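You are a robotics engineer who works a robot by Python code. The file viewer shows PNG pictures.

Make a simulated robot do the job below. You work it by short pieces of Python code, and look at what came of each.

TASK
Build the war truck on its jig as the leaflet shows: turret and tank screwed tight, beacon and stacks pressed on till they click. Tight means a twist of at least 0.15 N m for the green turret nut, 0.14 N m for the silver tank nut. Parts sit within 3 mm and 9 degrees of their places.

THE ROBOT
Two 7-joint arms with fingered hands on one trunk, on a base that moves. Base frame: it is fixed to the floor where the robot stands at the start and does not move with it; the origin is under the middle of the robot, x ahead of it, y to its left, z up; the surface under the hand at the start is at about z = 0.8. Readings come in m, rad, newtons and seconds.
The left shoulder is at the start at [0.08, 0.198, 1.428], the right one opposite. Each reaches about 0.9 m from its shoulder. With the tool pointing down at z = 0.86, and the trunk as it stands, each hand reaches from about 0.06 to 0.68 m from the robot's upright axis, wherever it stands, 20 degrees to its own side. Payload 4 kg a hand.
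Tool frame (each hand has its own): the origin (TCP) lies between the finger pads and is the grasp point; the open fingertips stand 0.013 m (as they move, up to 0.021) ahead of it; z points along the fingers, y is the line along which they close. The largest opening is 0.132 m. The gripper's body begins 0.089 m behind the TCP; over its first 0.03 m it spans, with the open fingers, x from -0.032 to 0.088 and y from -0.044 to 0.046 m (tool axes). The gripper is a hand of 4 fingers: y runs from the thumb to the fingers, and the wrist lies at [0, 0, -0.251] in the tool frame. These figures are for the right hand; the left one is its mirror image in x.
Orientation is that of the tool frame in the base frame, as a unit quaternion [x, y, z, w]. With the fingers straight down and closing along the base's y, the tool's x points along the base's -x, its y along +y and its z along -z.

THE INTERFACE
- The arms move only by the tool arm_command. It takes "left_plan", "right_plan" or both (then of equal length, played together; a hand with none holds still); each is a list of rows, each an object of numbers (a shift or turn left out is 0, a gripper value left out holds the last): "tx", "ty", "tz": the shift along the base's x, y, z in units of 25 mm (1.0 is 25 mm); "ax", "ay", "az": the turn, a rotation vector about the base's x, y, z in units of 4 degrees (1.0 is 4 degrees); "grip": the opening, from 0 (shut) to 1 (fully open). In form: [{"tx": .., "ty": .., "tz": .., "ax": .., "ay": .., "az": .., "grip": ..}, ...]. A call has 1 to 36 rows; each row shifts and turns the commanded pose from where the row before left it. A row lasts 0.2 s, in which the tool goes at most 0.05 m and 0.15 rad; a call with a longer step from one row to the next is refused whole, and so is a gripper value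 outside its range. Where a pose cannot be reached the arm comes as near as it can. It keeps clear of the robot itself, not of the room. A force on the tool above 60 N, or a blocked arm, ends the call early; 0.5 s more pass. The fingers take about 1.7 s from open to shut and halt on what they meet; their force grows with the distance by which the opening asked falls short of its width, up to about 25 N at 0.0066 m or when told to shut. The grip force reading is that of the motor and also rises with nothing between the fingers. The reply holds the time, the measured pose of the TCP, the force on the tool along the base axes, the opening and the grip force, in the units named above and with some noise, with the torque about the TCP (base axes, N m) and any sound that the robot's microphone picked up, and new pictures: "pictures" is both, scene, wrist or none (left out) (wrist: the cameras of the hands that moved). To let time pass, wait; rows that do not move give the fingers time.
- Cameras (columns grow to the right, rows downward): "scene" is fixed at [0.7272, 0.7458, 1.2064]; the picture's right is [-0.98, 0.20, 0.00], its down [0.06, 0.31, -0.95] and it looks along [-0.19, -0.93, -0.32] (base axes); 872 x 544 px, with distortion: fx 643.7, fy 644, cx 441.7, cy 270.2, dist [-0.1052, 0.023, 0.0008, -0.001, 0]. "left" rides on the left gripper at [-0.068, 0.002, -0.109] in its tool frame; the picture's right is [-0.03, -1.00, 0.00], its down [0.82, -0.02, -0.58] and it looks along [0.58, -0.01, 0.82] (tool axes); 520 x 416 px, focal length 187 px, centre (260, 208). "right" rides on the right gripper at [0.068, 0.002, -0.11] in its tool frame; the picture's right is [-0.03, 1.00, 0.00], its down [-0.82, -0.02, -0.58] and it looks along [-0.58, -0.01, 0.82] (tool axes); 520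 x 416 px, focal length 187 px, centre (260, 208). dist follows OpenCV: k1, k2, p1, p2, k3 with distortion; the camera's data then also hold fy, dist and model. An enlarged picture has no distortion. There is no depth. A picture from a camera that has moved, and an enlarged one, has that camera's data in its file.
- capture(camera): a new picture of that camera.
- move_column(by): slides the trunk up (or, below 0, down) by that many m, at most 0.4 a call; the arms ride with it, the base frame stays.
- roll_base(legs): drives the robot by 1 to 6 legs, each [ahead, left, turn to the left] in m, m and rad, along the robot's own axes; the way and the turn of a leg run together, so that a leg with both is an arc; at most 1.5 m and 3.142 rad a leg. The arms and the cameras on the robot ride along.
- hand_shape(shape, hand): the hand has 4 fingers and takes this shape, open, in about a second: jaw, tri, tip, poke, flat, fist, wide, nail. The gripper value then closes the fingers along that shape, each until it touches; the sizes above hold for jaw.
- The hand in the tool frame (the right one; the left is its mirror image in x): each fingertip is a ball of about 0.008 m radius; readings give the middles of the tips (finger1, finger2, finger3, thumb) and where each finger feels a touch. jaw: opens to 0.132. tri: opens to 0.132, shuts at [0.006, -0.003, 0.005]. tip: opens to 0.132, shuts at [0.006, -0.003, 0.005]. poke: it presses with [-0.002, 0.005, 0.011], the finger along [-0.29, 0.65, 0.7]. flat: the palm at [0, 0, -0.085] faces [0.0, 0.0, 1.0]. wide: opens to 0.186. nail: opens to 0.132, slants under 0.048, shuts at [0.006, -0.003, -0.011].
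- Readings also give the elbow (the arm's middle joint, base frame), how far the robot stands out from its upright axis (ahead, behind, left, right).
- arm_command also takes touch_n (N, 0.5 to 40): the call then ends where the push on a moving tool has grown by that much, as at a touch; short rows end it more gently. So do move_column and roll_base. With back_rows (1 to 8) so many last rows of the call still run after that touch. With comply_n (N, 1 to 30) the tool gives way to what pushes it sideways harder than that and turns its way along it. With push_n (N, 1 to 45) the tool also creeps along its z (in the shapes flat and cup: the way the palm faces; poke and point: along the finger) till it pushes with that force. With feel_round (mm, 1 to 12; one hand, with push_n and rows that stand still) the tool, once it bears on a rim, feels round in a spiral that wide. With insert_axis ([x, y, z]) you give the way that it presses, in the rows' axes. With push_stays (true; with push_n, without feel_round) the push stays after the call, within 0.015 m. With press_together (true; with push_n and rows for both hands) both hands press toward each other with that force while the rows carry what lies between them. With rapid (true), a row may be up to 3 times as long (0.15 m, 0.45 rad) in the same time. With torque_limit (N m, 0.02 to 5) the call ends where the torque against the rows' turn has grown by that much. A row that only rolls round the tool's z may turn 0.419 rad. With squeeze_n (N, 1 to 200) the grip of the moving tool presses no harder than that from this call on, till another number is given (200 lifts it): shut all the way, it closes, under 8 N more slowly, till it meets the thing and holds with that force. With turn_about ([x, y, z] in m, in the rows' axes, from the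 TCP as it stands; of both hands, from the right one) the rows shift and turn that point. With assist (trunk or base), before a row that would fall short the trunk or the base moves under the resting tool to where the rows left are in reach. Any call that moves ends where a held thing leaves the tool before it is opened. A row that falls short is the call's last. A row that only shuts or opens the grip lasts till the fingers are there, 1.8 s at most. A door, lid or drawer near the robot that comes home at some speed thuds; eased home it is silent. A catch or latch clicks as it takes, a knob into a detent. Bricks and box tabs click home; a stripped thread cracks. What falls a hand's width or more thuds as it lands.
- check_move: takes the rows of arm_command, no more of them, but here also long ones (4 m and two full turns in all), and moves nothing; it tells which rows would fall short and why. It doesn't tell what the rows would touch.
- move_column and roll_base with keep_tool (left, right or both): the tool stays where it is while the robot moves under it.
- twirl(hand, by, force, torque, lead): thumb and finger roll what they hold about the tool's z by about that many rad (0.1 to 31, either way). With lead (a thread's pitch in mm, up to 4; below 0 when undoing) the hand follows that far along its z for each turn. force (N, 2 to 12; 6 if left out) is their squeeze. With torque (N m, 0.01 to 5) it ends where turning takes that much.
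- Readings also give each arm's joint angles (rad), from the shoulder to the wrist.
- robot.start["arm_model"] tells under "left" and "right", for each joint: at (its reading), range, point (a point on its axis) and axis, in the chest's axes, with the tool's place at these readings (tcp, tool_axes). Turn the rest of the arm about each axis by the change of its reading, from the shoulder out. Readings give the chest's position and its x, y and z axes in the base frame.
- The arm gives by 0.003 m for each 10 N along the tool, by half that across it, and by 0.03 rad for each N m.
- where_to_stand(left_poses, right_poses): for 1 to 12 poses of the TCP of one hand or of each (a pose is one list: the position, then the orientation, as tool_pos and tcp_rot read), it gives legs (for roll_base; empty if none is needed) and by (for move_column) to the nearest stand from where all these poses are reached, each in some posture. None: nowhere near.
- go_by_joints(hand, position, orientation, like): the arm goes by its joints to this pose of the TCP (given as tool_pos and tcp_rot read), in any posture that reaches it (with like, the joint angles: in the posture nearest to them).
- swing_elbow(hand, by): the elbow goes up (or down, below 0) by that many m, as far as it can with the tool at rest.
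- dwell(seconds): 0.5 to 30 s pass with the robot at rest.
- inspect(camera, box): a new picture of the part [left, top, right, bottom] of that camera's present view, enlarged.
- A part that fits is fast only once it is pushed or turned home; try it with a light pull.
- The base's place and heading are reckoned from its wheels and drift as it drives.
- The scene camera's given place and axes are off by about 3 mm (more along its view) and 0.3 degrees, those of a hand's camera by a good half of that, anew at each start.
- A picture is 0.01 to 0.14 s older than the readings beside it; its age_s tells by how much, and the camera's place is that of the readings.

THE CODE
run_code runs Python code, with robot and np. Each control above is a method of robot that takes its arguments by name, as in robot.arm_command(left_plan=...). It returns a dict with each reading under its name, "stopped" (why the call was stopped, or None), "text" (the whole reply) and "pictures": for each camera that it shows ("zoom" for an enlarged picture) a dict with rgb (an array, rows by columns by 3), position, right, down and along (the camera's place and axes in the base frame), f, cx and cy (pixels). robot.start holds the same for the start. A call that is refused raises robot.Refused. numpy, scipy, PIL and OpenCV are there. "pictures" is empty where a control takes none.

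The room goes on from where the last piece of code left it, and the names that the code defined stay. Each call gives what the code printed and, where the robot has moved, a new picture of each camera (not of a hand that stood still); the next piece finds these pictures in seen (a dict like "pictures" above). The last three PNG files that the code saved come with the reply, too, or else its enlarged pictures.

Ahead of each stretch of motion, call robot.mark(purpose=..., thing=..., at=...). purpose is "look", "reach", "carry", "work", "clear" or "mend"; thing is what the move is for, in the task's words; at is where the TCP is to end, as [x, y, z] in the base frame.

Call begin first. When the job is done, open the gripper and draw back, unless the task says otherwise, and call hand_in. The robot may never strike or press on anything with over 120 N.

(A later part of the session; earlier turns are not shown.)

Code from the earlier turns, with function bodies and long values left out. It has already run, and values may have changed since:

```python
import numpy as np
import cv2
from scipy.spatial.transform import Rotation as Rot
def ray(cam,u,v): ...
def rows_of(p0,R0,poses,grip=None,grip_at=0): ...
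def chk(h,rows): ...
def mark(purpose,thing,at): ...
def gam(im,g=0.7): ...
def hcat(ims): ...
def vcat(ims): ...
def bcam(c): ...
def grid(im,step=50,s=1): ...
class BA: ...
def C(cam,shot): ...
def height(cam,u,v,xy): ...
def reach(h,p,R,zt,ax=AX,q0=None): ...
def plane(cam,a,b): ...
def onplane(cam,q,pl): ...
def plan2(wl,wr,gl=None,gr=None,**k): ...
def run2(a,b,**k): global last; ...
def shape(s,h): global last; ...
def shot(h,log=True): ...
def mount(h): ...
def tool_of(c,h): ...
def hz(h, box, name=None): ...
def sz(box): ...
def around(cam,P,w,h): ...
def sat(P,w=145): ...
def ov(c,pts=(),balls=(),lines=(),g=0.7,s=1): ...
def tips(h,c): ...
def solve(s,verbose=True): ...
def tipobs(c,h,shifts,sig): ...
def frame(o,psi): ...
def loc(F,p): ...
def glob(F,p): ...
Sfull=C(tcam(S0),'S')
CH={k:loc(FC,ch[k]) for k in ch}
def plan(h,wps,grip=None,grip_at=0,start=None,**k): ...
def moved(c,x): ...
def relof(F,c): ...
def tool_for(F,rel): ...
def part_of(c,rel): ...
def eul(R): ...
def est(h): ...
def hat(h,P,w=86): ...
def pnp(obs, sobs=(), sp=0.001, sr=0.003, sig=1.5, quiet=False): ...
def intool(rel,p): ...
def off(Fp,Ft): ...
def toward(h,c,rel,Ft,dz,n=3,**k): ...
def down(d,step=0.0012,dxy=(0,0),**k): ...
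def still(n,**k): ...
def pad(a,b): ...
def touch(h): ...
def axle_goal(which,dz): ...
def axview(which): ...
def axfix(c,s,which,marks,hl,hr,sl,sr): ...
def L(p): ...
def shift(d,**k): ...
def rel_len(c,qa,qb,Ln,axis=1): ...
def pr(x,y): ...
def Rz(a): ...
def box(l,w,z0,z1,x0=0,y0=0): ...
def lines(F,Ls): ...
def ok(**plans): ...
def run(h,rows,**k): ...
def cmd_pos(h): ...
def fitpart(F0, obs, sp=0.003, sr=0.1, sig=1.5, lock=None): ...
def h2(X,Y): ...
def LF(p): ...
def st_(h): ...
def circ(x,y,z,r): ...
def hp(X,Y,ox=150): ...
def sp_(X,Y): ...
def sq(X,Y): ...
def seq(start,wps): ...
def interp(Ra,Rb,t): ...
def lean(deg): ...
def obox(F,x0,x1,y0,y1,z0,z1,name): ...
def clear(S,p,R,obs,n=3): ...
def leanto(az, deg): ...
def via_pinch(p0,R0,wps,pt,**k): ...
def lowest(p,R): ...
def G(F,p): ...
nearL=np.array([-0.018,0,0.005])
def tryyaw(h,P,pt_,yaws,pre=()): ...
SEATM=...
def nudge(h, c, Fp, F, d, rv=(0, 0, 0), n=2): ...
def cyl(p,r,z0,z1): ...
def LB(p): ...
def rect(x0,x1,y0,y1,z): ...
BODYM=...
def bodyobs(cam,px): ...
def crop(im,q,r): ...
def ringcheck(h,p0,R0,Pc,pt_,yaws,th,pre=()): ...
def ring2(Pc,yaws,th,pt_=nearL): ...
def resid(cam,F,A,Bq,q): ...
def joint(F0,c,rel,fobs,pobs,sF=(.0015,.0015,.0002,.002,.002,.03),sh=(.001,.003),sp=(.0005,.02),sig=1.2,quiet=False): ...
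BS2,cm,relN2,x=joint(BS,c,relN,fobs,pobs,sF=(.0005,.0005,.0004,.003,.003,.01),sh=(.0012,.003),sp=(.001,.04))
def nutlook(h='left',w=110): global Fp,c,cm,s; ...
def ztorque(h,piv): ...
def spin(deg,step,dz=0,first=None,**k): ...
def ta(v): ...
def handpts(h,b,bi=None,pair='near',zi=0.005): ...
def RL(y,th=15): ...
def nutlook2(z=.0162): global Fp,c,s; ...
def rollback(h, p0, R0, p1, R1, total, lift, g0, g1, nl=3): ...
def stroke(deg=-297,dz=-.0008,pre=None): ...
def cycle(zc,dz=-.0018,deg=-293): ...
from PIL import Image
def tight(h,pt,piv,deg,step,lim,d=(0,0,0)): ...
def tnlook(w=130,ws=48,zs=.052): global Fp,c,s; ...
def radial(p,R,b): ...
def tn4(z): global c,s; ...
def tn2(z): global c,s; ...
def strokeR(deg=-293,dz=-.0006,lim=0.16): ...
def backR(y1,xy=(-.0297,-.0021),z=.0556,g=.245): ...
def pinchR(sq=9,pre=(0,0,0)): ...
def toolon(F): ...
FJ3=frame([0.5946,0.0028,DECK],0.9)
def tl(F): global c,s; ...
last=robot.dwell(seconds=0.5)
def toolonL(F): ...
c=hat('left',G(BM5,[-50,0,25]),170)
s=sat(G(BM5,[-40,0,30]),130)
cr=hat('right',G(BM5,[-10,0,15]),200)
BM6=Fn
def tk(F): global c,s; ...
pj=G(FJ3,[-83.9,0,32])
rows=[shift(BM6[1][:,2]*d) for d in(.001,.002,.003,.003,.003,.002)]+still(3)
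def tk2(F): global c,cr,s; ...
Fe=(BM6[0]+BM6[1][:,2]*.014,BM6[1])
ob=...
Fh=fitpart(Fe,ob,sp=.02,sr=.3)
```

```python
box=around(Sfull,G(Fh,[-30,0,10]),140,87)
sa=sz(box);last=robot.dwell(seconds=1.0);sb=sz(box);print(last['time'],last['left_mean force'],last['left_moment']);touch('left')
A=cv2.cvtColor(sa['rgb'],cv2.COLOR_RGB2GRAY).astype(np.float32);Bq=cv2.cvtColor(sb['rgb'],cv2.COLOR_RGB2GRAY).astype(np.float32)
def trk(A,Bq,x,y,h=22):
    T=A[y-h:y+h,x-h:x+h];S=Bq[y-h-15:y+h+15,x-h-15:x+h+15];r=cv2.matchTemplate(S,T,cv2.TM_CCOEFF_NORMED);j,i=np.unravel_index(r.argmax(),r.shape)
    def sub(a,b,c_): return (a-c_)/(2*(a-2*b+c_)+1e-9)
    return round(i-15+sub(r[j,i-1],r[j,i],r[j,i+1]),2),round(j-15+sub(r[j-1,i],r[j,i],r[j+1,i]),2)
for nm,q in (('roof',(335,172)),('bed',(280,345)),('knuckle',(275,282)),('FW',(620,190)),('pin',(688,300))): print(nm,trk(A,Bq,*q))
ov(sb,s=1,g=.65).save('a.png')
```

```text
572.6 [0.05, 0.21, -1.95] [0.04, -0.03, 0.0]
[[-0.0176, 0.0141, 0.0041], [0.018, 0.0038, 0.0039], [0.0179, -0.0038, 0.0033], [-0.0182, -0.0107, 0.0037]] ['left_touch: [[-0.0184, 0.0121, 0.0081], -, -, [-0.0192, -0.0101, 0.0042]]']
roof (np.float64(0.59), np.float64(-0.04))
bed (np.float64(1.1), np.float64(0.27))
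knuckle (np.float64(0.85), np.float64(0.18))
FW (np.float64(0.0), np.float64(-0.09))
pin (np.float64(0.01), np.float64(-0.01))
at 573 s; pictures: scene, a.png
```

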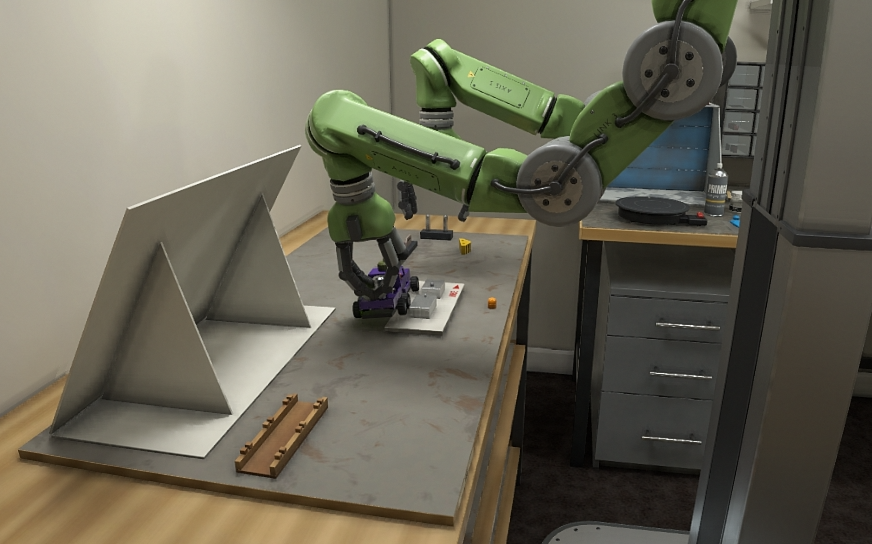

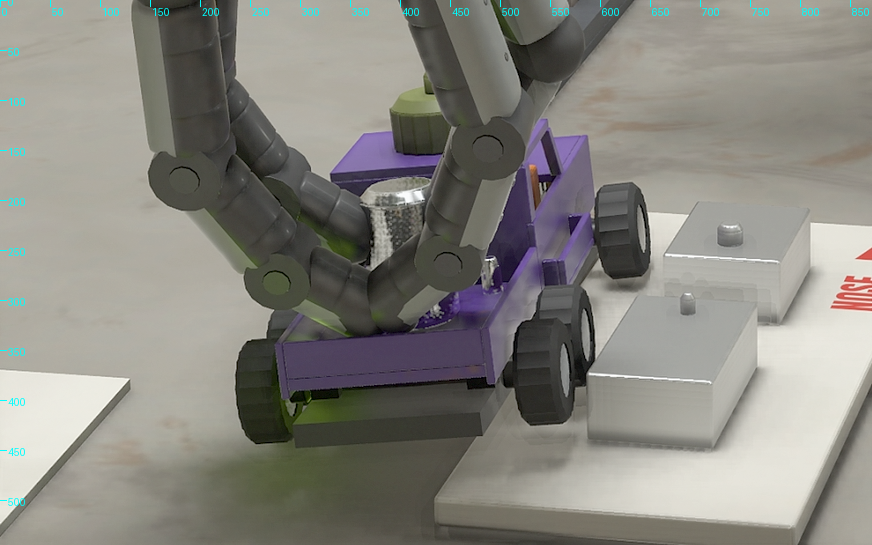

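```python
def fitT(F,show_=True):
    pass
p0,R0=st_('left')
R1=Rot.from_rotvec(R0[:,1]*np.radians(-3)).as_matrix()@R0
rows=still(3,grip=0.0)+rows_of(p0,R0,via_pinch(p0,R0,[(p0+R0@nearL,R1)],nearL,n=3))
sa=sb
run('left',rows,squeeze_n=24);touch('left')
sb=sz(box)
A=cv2.cvtColor(sa['rgb'],cv2.COLOR_RGB2GRAY).astype(np.float32);Bq=cv2.cvtColor(sb['rgb'],cv2.COLOR_RGB2GRAY).astype(np.float32)
for nm,q in (('roof',(335,172)),('bed',(280,365)),('tank',(385,190)),('near knuckle',(300,195)),('FW',(620,190)),('pin',(688,300))): print(nm,trk(A,Bq,*q))
hcat([ov(sa,s=1,g=.65),ov(sb,s=1,g=.65)]).save('a.png')
```

```text
t 573.4 stopped: stopped in row 2 (left hand): the held thing left the tool; the commanded pose is now the measured one
left [0.653  0.1111 0.8729] yaw,pitch,roll [-83.1   6.9 -12.4] F [-0.1 -0.7  0.2] M [-0.05  0.03  0.01] w 0.0 gf 3.2 q [-0.17  0.18  0.34  1.35  2.39  2.52  2.5 ]
["left joints allow a turn about the tool's z of: [5.76, -0.524]", 'stopped in row 2 (left hand): the held thing left the tool; the commanded pose is now the measured one']
[[-0.0183, 0.0081, 0.0046], [0.0172, 0.0051, 0.0064], [0.0178, -0.0049, 0.0062], [-0.0179, -0.0079, 0.0045]] []
Traceback (most recent call last):
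  File "code279", line 10, in <module>
    for nm,q in (('roof',(335,172)),('bed',(280,365)),('tank',(385,190)),('near knuckle',(300,195)),('FW',(620,190)),('pin',(688,300))): print(nm,trk(A,Bq,*q))
                                                                                                                                                  ~~~^^^^^^^^^
  File "code278", line 7, in trk
    return round(i-15+sub(r[j,i-1],r[j,i],r[j,i+1]),2),round(j-15+sub(r[j-1,i],r[j,i],r[j+1,i]),2)
                                          ~^^^^^^^
IndexError: index 31 is out of bounds for axis 1 with size 31
at 573 s; pictures: scene, left, 1760_zoom.png
```

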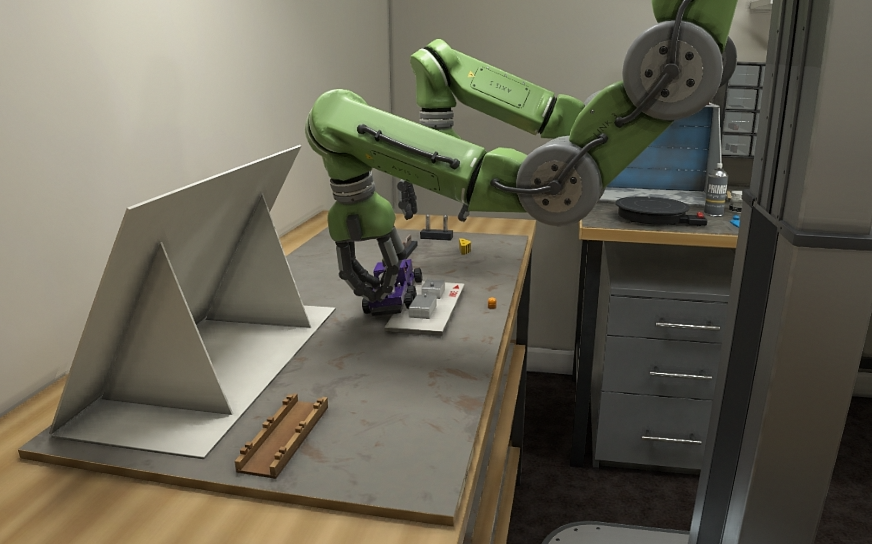

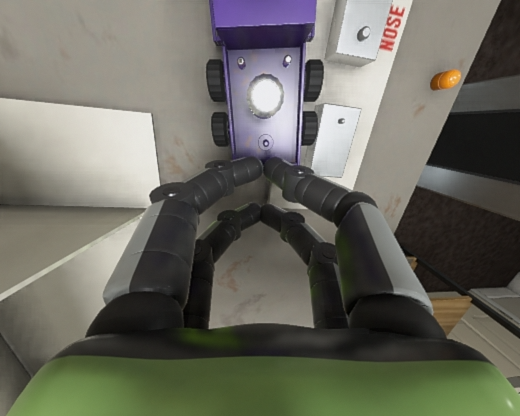

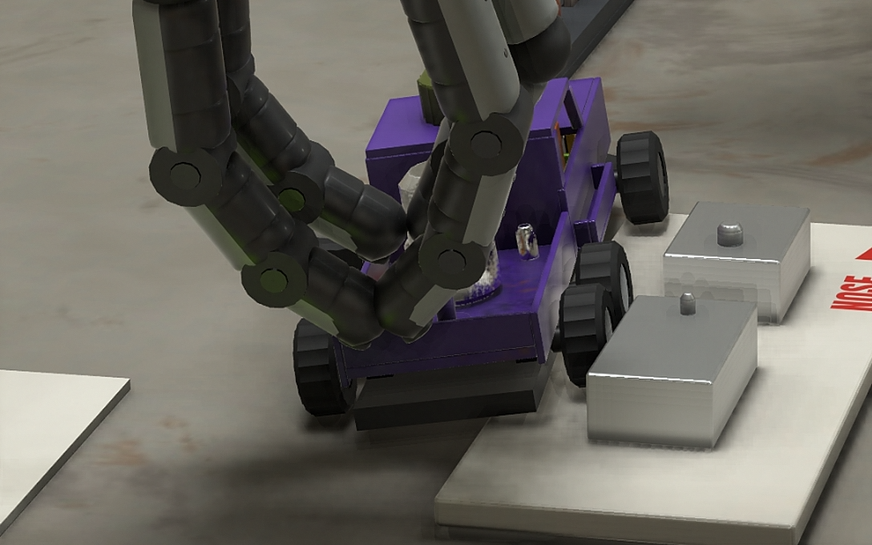

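```python
Fe=(BM6[0]+BM6[1][:,0]*.045,BM6[1]);tk2(Fe)
c=hat('left',G(Fe,[-50,0,15]),240);ov(c,s=2,g=.65,lines=lines(Fe,BODYM+circ(-.0543,.0006,.0356,.01075))).save('a.png')
cr=hat('right',G(Fe,[0,0,15]),200);ov(cr,s=2,g=.65,lines=lines(Fe,BODYM[:3])).save('c.png')
import linecache,re
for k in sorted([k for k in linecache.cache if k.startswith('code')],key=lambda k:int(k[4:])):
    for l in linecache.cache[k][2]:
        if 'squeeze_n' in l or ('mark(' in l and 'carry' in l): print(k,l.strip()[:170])
```

```text
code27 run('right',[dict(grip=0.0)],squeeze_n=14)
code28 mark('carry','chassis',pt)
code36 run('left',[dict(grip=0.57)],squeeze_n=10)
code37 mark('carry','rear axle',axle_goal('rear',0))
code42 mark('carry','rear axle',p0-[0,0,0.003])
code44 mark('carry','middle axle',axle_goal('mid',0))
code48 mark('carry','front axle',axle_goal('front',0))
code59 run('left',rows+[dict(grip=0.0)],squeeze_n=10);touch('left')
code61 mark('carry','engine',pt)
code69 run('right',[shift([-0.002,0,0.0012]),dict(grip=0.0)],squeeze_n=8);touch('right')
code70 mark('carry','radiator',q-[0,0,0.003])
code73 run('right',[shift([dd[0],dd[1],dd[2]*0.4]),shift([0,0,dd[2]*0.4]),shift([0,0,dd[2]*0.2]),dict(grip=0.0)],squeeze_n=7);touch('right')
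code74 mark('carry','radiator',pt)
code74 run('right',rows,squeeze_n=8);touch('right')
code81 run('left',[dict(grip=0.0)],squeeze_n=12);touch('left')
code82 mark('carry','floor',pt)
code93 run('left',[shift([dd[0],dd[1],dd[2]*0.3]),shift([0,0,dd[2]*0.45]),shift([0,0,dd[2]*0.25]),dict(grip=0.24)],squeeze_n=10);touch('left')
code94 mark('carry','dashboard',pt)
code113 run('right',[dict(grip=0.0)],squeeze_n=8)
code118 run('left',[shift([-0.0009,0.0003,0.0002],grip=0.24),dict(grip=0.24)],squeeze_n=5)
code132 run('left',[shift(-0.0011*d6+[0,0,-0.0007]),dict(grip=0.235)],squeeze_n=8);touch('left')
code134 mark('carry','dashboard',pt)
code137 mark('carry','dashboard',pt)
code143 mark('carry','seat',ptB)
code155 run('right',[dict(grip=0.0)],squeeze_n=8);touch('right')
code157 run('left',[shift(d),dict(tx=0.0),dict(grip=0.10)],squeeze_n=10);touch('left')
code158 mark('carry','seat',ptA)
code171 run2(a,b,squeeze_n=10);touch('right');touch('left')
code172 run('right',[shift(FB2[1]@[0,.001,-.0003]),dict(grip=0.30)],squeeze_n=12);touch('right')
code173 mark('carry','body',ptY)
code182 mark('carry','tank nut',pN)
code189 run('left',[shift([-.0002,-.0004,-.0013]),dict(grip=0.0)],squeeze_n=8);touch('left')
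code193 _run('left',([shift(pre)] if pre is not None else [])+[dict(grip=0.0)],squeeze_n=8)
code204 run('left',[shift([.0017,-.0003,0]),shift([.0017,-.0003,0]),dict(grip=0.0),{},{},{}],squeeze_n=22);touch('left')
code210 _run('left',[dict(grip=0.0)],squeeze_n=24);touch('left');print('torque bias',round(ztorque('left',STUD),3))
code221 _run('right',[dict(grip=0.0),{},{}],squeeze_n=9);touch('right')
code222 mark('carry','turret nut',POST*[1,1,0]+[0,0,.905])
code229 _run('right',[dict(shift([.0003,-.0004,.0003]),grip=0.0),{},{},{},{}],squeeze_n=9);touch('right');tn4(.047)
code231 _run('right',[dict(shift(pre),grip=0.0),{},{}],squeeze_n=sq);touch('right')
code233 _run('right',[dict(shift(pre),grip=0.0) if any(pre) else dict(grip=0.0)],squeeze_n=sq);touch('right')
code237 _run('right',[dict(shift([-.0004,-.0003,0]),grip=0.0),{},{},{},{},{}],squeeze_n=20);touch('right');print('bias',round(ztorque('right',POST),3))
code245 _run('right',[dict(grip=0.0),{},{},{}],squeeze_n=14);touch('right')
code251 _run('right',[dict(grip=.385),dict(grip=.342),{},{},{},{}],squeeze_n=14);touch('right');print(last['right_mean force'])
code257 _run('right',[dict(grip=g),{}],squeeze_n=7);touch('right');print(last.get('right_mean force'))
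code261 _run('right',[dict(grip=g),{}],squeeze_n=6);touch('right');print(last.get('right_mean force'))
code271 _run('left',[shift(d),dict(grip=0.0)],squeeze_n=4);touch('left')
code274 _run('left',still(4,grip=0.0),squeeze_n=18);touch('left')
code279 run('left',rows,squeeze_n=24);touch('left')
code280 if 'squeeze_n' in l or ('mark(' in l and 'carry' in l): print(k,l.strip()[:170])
at 573 s; pictures: b.png, a.png, c.png
```

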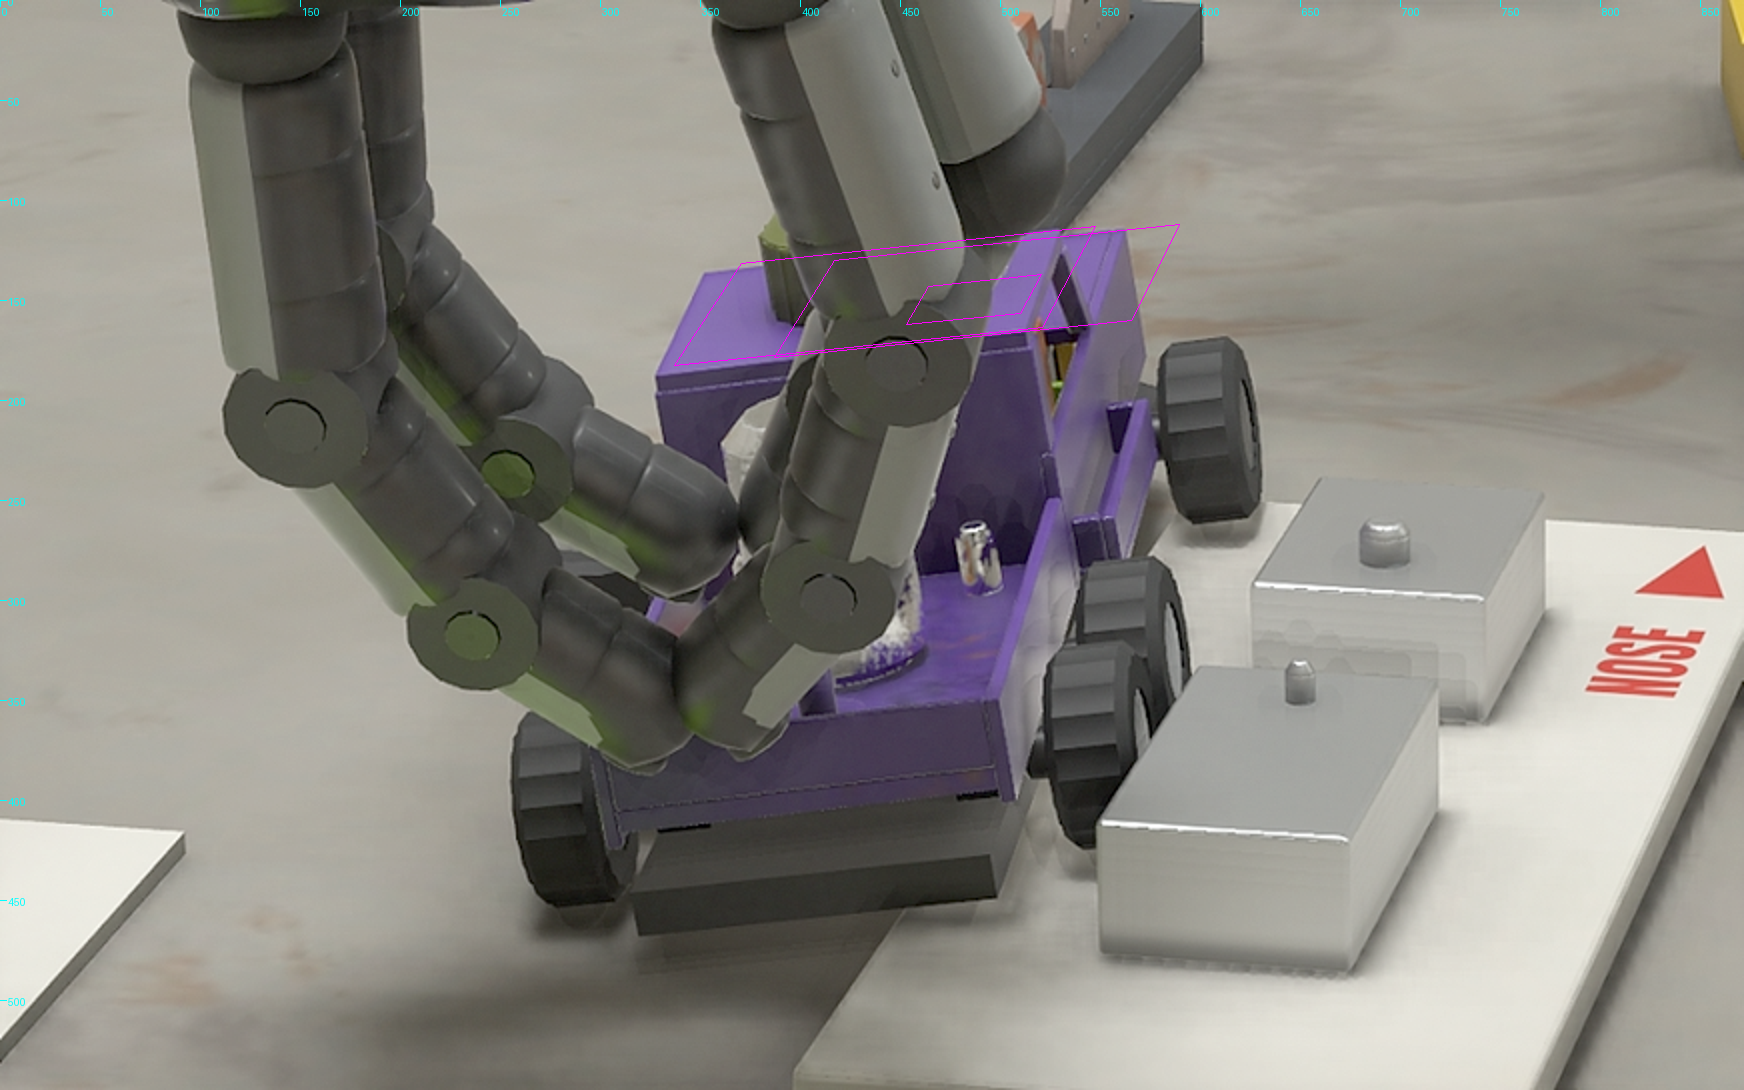

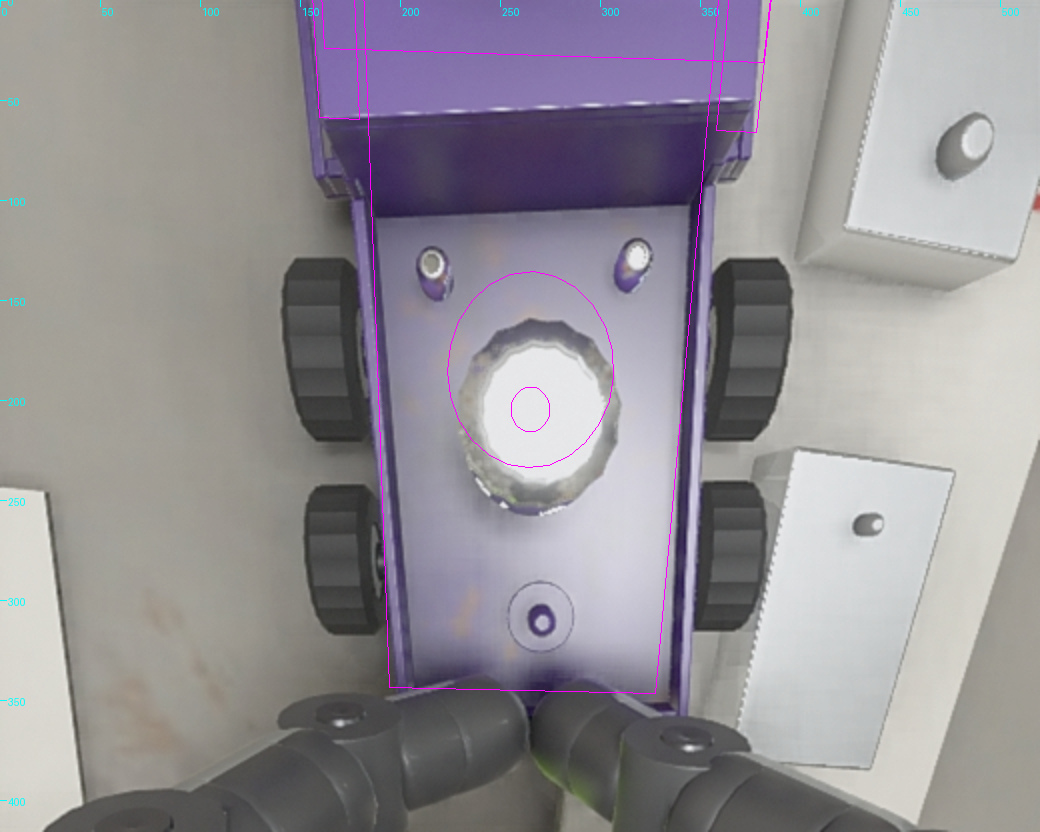

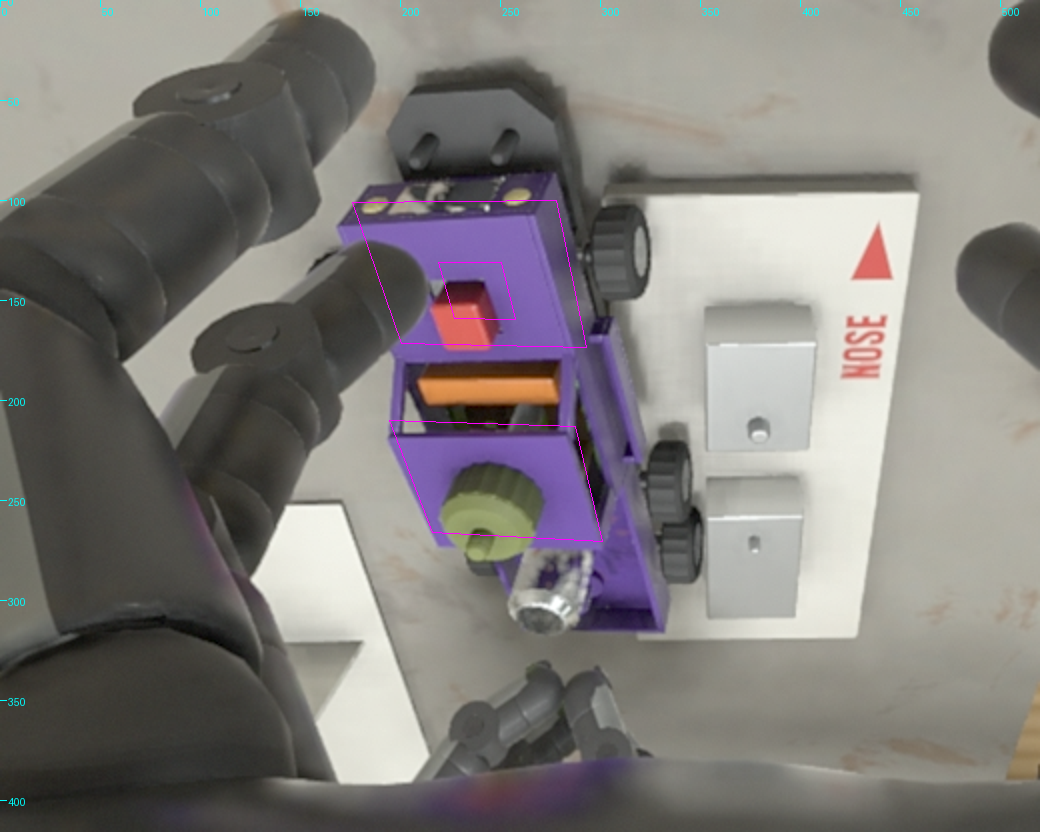

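```python
ob=[(c,(-23.8,24.9,36.6),None,(161.5,58)),(c,(-23.8,-24.9,36.6),None,(375.5,49)),(c,(-32,15,13),None,(215.5,131)),(c,(-32,-15,13),None,(318.5,128)),(c,(-54.3,.6,38.8),None,(271,205)),(c,(-81.5,0,17.6),None,(271,311)),
(s,(-23.8,24.9,36.6),None,(327.5,189)),(s,(20.8,24.9,36.6),None,(352,137)),(s,(76.6,-24.9,19.3),None,(563,115.5)),
(cr,(76.6,24.9,19.3),None,(169,113)),(cr,(76.6,-24.9,19.3),None,(269,107.5)),(cr,(20.8,24.9,36.6),None,(195,218.5)),(cr,(20.8,-24.9,36.6),None,(287,217)),(cr,(-23.8,24.9,36.6),None,(219,273))]
BM7=fitpart(Fe,ob,sp=.02,sr=.3);off(BM7,BS2);print(BM7)
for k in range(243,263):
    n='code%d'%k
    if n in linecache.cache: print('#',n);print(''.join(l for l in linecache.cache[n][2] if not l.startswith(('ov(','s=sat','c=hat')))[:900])
```

```text
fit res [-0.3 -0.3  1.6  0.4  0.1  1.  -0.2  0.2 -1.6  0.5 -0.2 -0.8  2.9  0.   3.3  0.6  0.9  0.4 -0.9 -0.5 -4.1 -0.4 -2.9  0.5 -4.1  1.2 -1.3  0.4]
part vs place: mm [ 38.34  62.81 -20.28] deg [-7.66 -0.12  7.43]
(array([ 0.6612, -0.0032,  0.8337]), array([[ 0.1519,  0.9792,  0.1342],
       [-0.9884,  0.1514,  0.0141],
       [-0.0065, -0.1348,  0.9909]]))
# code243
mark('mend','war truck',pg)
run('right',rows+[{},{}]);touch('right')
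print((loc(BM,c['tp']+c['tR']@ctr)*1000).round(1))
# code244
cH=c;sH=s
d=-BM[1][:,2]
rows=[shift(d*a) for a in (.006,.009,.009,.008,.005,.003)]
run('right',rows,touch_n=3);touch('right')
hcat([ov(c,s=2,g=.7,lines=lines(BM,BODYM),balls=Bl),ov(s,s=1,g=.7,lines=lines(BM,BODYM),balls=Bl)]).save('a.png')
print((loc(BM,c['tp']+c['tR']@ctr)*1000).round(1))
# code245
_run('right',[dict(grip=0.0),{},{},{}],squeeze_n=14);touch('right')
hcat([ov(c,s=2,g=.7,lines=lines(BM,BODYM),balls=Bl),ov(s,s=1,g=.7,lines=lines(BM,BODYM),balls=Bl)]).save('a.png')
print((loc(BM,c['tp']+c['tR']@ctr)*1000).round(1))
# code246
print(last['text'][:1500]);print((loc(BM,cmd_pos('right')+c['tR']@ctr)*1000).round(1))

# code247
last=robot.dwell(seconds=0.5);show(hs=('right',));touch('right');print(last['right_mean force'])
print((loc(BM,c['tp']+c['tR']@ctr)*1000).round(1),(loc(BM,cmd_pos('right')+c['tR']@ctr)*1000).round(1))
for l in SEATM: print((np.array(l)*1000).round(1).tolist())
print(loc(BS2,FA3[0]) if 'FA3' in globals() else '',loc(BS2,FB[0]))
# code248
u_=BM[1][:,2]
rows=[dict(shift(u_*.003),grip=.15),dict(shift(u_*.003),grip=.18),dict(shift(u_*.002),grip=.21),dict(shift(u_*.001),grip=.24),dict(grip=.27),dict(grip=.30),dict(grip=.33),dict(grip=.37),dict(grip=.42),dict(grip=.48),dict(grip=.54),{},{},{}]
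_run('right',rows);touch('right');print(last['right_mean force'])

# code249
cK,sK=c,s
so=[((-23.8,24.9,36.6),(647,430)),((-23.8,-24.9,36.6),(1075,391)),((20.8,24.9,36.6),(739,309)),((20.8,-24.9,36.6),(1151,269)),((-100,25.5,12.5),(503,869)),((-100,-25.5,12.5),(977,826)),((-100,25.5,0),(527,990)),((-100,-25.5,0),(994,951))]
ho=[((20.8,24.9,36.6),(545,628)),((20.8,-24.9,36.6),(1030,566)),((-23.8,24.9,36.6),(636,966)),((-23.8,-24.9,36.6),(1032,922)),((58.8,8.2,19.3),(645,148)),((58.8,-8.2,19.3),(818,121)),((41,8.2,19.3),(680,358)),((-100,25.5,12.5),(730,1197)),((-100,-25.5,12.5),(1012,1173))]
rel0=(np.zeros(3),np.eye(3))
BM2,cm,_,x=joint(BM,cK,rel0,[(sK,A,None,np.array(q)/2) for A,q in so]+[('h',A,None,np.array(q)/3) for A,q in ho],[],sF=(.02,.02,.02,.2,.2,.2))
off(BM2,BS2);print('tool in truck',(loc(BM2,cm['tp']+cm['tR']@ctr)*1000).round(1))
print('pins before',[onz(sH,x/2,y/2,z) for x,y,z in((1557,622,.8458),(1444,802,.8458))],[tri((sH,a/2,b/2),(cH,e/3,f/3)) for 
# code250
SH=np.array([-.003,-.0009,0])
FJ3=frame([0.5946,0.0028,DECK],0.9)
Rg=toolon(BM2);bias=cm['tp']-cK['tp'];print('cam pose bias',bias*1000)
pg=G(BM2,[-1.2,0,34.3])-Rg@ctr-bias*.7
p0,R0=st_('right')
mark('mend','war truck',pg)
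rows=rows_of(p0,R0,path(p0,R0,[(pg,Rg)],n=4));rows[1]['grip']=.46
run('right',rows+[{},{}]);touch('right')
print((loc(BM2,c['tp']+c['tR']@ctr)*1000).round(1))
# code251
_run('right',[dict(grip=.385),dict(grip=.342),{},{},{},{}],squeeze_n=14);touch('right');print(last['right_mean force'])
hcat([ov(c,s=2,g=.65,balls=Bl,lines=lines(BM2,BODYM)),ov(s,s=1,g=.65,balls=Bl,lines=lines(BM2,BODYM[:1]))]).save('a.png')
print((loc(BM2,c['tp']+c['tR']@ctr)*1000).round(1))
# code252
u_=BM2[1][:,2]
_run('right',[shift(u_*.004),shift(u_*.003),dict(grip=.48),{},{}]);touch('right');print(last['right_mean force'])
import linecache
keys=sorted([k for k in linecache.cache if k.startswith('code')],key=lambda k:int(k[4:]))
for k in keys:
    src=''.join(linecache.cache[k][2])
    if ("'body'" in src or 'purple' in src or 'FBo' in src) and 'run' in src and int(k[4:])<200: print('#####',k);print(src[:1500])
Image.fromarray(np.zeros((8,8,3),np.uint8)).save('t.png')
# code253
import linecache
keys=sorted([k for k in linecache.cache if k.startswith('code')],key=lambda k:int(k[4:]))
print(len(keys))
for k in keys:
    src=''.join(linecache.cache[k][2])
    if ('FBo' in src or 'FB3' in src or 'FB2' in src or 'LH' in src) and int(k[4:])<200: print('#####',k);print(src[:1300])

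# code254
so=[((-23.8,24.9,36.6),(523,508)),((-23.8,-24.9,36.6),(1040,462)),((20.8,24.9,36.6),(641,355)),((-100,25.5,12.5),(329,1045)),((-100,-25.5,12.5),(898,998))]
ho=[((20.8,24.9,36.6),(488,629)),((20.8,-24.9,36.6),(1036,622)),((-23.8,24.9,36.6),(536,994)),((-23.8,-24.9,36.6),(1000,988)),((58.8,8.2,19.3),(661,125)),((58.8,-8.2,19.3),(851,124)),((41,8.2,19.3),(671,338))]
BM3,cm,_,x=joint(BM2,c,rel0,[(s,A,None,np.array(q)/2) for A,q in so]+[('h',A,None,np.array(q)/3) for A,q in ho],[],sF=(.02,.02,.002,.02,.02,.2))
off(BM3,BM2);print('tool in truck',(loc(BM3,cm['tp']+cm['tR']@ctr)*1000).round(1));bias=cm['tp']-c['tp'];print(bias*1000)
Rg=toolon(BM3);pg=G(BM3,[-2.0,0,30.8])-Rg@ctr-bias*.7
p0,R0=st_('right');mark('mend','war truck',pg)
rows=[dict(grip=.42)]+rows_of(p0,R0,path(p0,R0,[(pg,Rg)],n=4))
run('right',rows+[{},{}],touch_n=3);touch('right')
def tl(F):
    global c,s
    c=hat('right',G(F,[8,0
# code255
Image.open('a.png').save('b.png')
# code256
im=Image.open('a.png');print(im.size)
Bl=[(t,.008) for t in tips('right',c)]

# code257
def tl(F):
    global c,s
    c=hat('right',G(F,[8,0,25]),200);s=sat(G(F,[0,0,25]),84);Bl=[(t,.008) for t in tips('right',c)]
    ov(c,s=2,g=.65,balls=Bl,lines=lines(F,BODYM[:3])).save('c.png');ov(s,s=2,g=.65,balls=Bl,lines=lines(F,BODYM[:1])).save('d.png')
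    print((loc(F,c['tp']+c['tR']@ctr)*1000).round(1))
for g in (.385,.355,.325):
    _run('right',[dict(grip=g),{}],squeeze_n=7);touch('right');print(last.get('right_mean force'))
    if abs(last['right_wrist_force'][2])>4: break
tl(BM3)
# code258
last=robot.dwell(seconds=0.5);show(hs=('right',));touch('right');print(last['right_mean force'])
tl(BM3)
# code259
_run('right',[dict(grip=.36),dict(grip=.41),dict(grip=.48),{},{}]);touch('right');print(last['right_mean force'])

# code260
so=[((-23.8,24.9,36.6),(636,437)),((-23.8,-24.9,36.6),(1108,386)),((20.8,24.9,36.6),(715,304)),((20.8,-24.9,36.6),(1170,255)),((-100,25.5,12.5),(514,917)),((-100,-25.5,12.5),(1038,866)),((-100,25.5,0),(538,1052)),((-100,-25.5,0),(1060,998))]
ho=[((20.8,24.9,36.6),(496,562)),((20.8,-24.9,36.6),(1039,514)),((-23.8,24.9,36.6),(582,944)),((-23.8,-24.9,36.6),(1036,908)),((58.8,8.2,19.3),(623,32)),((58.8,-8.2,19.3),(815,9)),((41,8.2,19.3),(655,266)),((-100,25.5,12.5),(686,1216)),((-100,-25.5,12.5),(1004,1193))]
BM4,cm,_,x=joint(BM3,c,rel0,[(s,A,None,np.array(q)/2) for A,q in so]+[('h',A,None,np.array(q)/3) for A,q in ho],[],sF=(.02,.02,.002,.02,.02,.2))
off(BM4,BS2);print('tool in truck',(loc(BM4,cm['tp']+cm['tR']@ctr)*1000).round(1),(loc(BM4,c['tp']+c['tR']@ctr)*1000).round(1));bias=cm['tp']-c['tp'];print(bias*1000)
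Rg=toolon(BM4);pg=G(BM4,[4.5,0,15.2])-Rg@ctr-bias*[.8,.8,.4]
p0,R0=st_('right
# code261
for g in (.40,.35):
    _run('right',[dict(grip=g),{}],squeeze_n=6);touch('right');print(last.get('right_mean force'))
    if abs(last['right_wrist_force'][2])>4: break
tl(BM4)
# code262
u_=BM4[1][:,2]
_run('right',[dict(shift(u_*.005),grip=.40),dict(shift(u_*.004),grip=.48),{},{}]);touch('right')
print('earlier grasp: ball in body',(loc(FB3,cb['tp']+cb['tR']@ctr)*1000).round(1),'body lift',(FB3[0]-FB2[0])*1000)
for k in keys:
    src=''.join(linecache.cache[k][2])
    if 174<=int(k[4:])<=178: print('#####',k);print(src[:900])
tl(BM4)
at 573 s; pictures: none, as the robot has not moved
```

```python
def side(y,xs=(-23.8,-20,-10,0,10,20.8),zs=(0,8.5,19.3,34,36.6)):
    L=[[(x/1e3,y/1e3,zs[0]/1e3),(x/1e3,y/1e3,zs[-1]/1e3)] for x in xs]+[[(xs[0]/1e3,y/1e3,z/1e3),(xs[-1]/1e3,y/1e3,z/1e3)] for z in zs];return L
s=sat(G(BM7,[0,-25,15]),70);cr=hat('right',G(BM7,[0,-25,15]),70)
ov(s,s=2,g=.55).save('a.png');ov(cr,s=2,g=.55).save('b.png')
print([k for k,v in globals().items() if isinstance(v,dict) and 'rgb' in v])
import os;print(len(os.listdir('.')),sorted(os.listdir('.'))[:10],sorted(os.listdir('.'))[-40:])
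for l in SEATM: print((np.array(l)*1000).round(1).tolist())
```

```text
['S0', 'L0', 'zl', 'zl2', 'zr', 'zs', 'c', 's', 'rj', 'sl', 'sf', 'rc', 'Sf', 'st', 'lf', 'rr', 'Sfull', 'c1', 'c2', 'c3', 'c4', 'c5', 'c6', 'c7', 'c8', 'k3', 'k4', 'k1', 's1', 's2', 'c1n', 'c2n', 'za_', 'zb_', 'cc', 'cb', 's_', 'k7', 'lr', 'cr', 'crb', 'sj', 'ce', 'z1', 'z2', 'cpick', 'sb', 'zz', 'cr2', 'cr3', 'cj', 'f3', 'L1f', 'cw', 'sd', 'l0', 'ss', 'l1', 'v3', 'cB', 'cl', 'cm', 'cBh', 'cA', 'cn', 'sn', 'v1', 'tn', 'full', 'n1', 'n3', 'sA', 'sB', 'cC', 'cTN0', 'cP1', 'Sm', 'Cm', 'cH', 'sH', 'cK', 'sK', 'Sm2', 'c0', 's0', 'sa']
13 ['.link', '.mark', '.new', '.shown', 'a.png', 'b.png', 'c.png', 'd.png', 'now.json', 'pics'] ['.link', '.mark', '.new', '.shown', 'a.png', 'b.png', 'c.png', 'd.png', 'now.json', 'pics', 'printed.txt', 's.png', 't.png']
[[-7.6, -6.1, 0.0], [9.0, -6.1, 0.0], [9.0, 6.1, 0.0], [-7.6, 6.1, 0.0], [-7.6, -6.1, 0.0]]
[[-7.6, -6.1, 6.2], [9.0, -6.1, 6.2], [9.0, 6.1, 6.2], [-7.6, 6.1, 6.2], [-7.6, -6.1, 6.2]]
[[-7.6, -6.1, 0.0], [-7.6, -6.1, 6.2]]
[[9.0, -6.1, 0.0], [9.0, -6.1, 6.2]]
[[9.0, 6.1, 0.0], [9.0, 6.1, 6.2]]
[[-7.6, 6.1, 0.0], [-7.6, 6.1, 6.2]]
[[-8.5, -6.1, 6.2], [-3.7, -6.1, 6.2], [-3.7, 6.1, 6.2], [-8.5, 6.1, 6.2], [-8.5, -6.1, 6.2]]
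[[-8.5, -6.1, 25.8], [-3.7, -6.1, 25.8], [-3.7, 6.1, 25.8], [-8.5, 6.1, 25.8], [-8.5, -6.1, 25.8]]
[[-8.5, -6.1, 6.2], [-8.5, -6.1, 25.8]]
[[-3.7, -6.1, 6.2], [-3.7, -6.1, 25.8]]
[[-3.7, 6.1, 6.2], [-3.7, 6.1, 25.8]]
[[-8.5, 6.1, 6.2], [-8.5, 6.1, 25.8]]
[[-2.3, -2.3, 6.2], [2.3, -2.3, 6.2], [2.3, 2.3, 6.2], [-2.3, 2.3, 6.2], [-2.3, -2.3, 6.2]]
at 573 s; pictures: a.png, b.png
```

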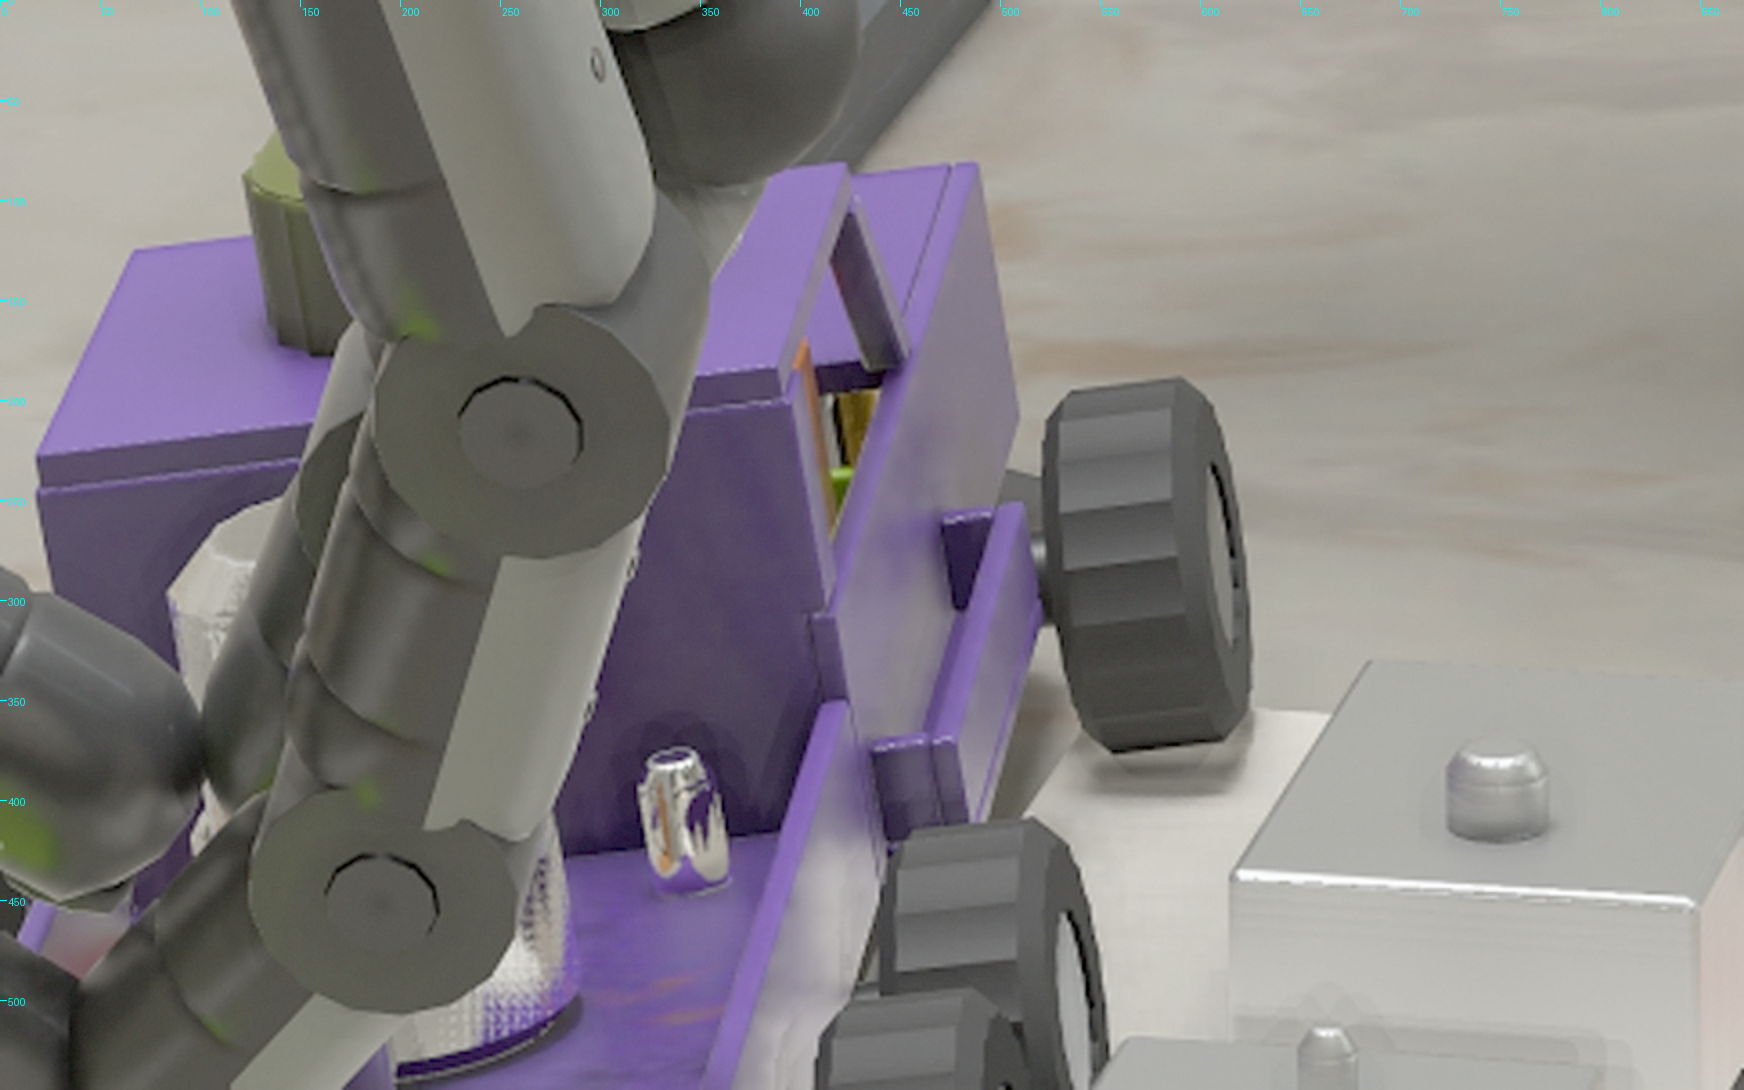

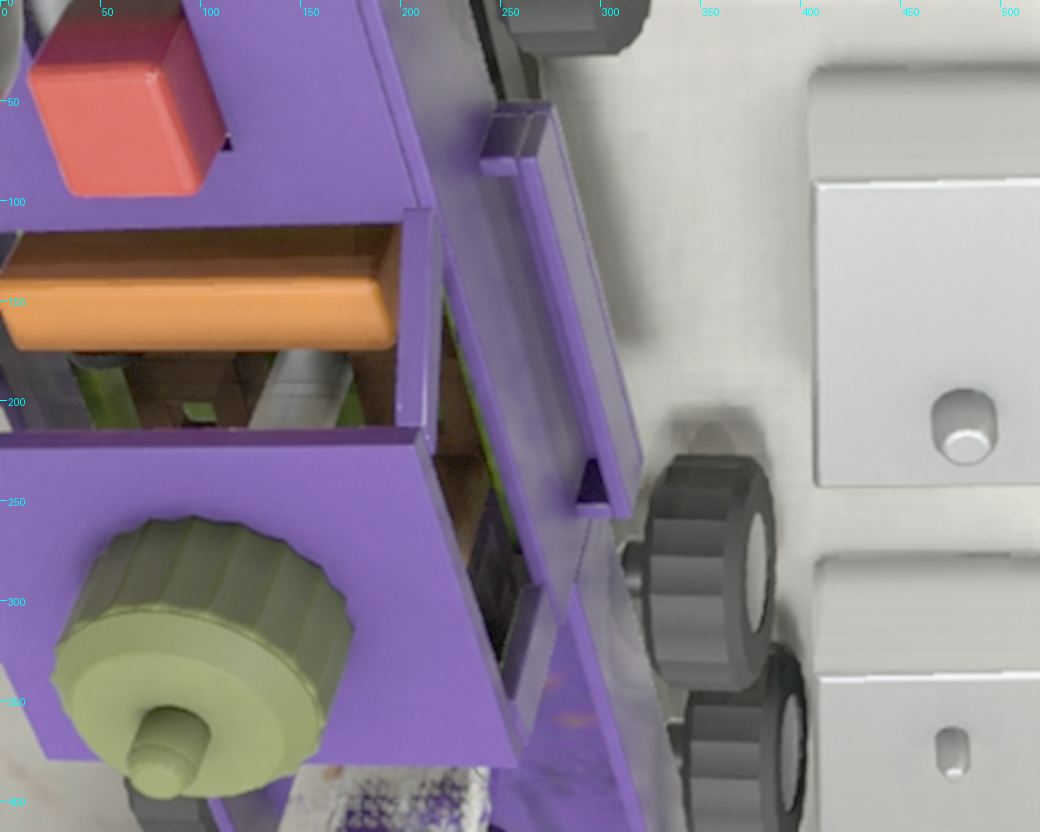

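```python
def ony(cam,F,x,y,yy):
    o,d=ray(cam,x/2,y/2);o=loc(F,o);d=F[1].T@d;return ((o+d*(yy/1e3-o[1])/d[1])*1e3).round(1)
Fr=fitpart(BM7,[(cr,(20.8,-24.9,36.6),None,(208,221)),(cr,(-23.8,-24.9,36.6),None,(258,383.5)),(cr,(-23.8,24.9,36.6),None,(23,379)),(cr,(41,-8.2,19.3),None,(116,75)),(cr,(30,-31.3,8.5),None,(269,77.5)),(cr,(-19.5,-31.3,8.5),None,(316,259))],sp=.003,sr=.005)
for nm,q in (('rear pillar bottom',(541,585)),('rear pillar top',(511,697)),('sill rear',(560,622)),('front pillar bottom',(443,250)),('front pillar top',(432,452))): print(nm,ony(cr,Fr,*q,-24.9),ony(cr,Fr,*q,-25.5))
print('pocket bottom',ony(cr,Fr,553,103,-31.3),ony(cr,Fr,645,462,-31.3))
Fs=fitpart(BM7,[(s,(20.8,-24.9,36.6),None,(422,81.5)),(s,(-23.8,-24.9,36.6),None,(390,183.5)),(s,(-23.8,24.9,36.6),None,(18,228.5)),(s,(20.8,24.9,36.6),None,(67,125.5)),(s,(76.6,-25.5,19.3),None,(488,81.5))],sp=.003,sr=.005)
for nm,q in (('roof under rear',(787,398)),('sill rear',(837,610)),('front pillar bottom',(903,360)),('front pillar top',(852,205)),('hood bottom front',(1019,418))): print(nm,ony(s,Fs,*q,-24.9),ony(s,Fs,*q,-25.5))
def onx(cam,F,x,y,xx):
    o,d=ray(cam,x/2,y/2);o=loc(F,o);d=F[1].T@d;return ((o+d*(xx/1e3-o[0])/d[0])*1e3).round(1)
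for nm,q in (('roof under rear',(787,398)),('sill rear out',(837,612)),('sill rear in',(810,615)),('bedwall',(847,702))): print(nm,onx(s,Fs,*q,-23.8))
print(open('printed.txt').read()[-300:]); print(len(os.listdir('pics')),sorted(os.listdir('pics'))[:5])
Image.fromarray(np.zeros((8,8,3),np.uint8)).save('t.png')
```

```text
fit res [ 0.6  1.3  2.  -0.1 -0.5  0.5  2.2 -1.4 -3.1 -0.  -2.2 -0.4]
rear pillar bottom [-16.9 -24.9  19.9] [-15.3 -25.5  21.2]
rear pillar top [-16.7 -24.9  33.9] [-15.2 -25.5  35.1]
sill rear [-24.7 -24.9  18. ] [-23.1 -25.5  19.3]
front pillar bottom [ 28.4 -24.9  19.6] [ 29.6 -25.5  21. ]
front pillar top [ 17.4 -24.9  34.2] [ 18.7 -25.5  35.5]
pocket bottom [ 29.  -31.3  -0.4] [-20.9 -31.3  -0.5]
fit res [ 2.9  1.  -0.1  0.1 -0.9 -0.5 -0.7  0.1 -0.2 -0.6]
roof under rear [-23.  -24.9  34.2] [-26.8 -25.5  35.4]
sill rear [-16.8 -24.9  17.3] [-20.6 -25.5  18.5]
front pillar bottom [ 30.4 -24.9  19.4] [ 26.4 -25.5  20.6]
front pillar top [ 18.8 -24.9  34.4] [ 14.8 -25.5  35.5]
hood bottom front [ 81.8 -24.9  -1.8] [ 77.6 -25.5  -0.5]
roof under rear [-23.8 -25.   34.5]
sill rear out [-23.8 -26.   19.4]
sill rear in [-23.8 -24.2  19.4]
bedwall [-23.8 -25.6  13.2]

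2654 ['000_left.json', '000_left.png', '000_right.json', '000_right.png', '000_scene.json']
at 573 s; pictures: t.png
```

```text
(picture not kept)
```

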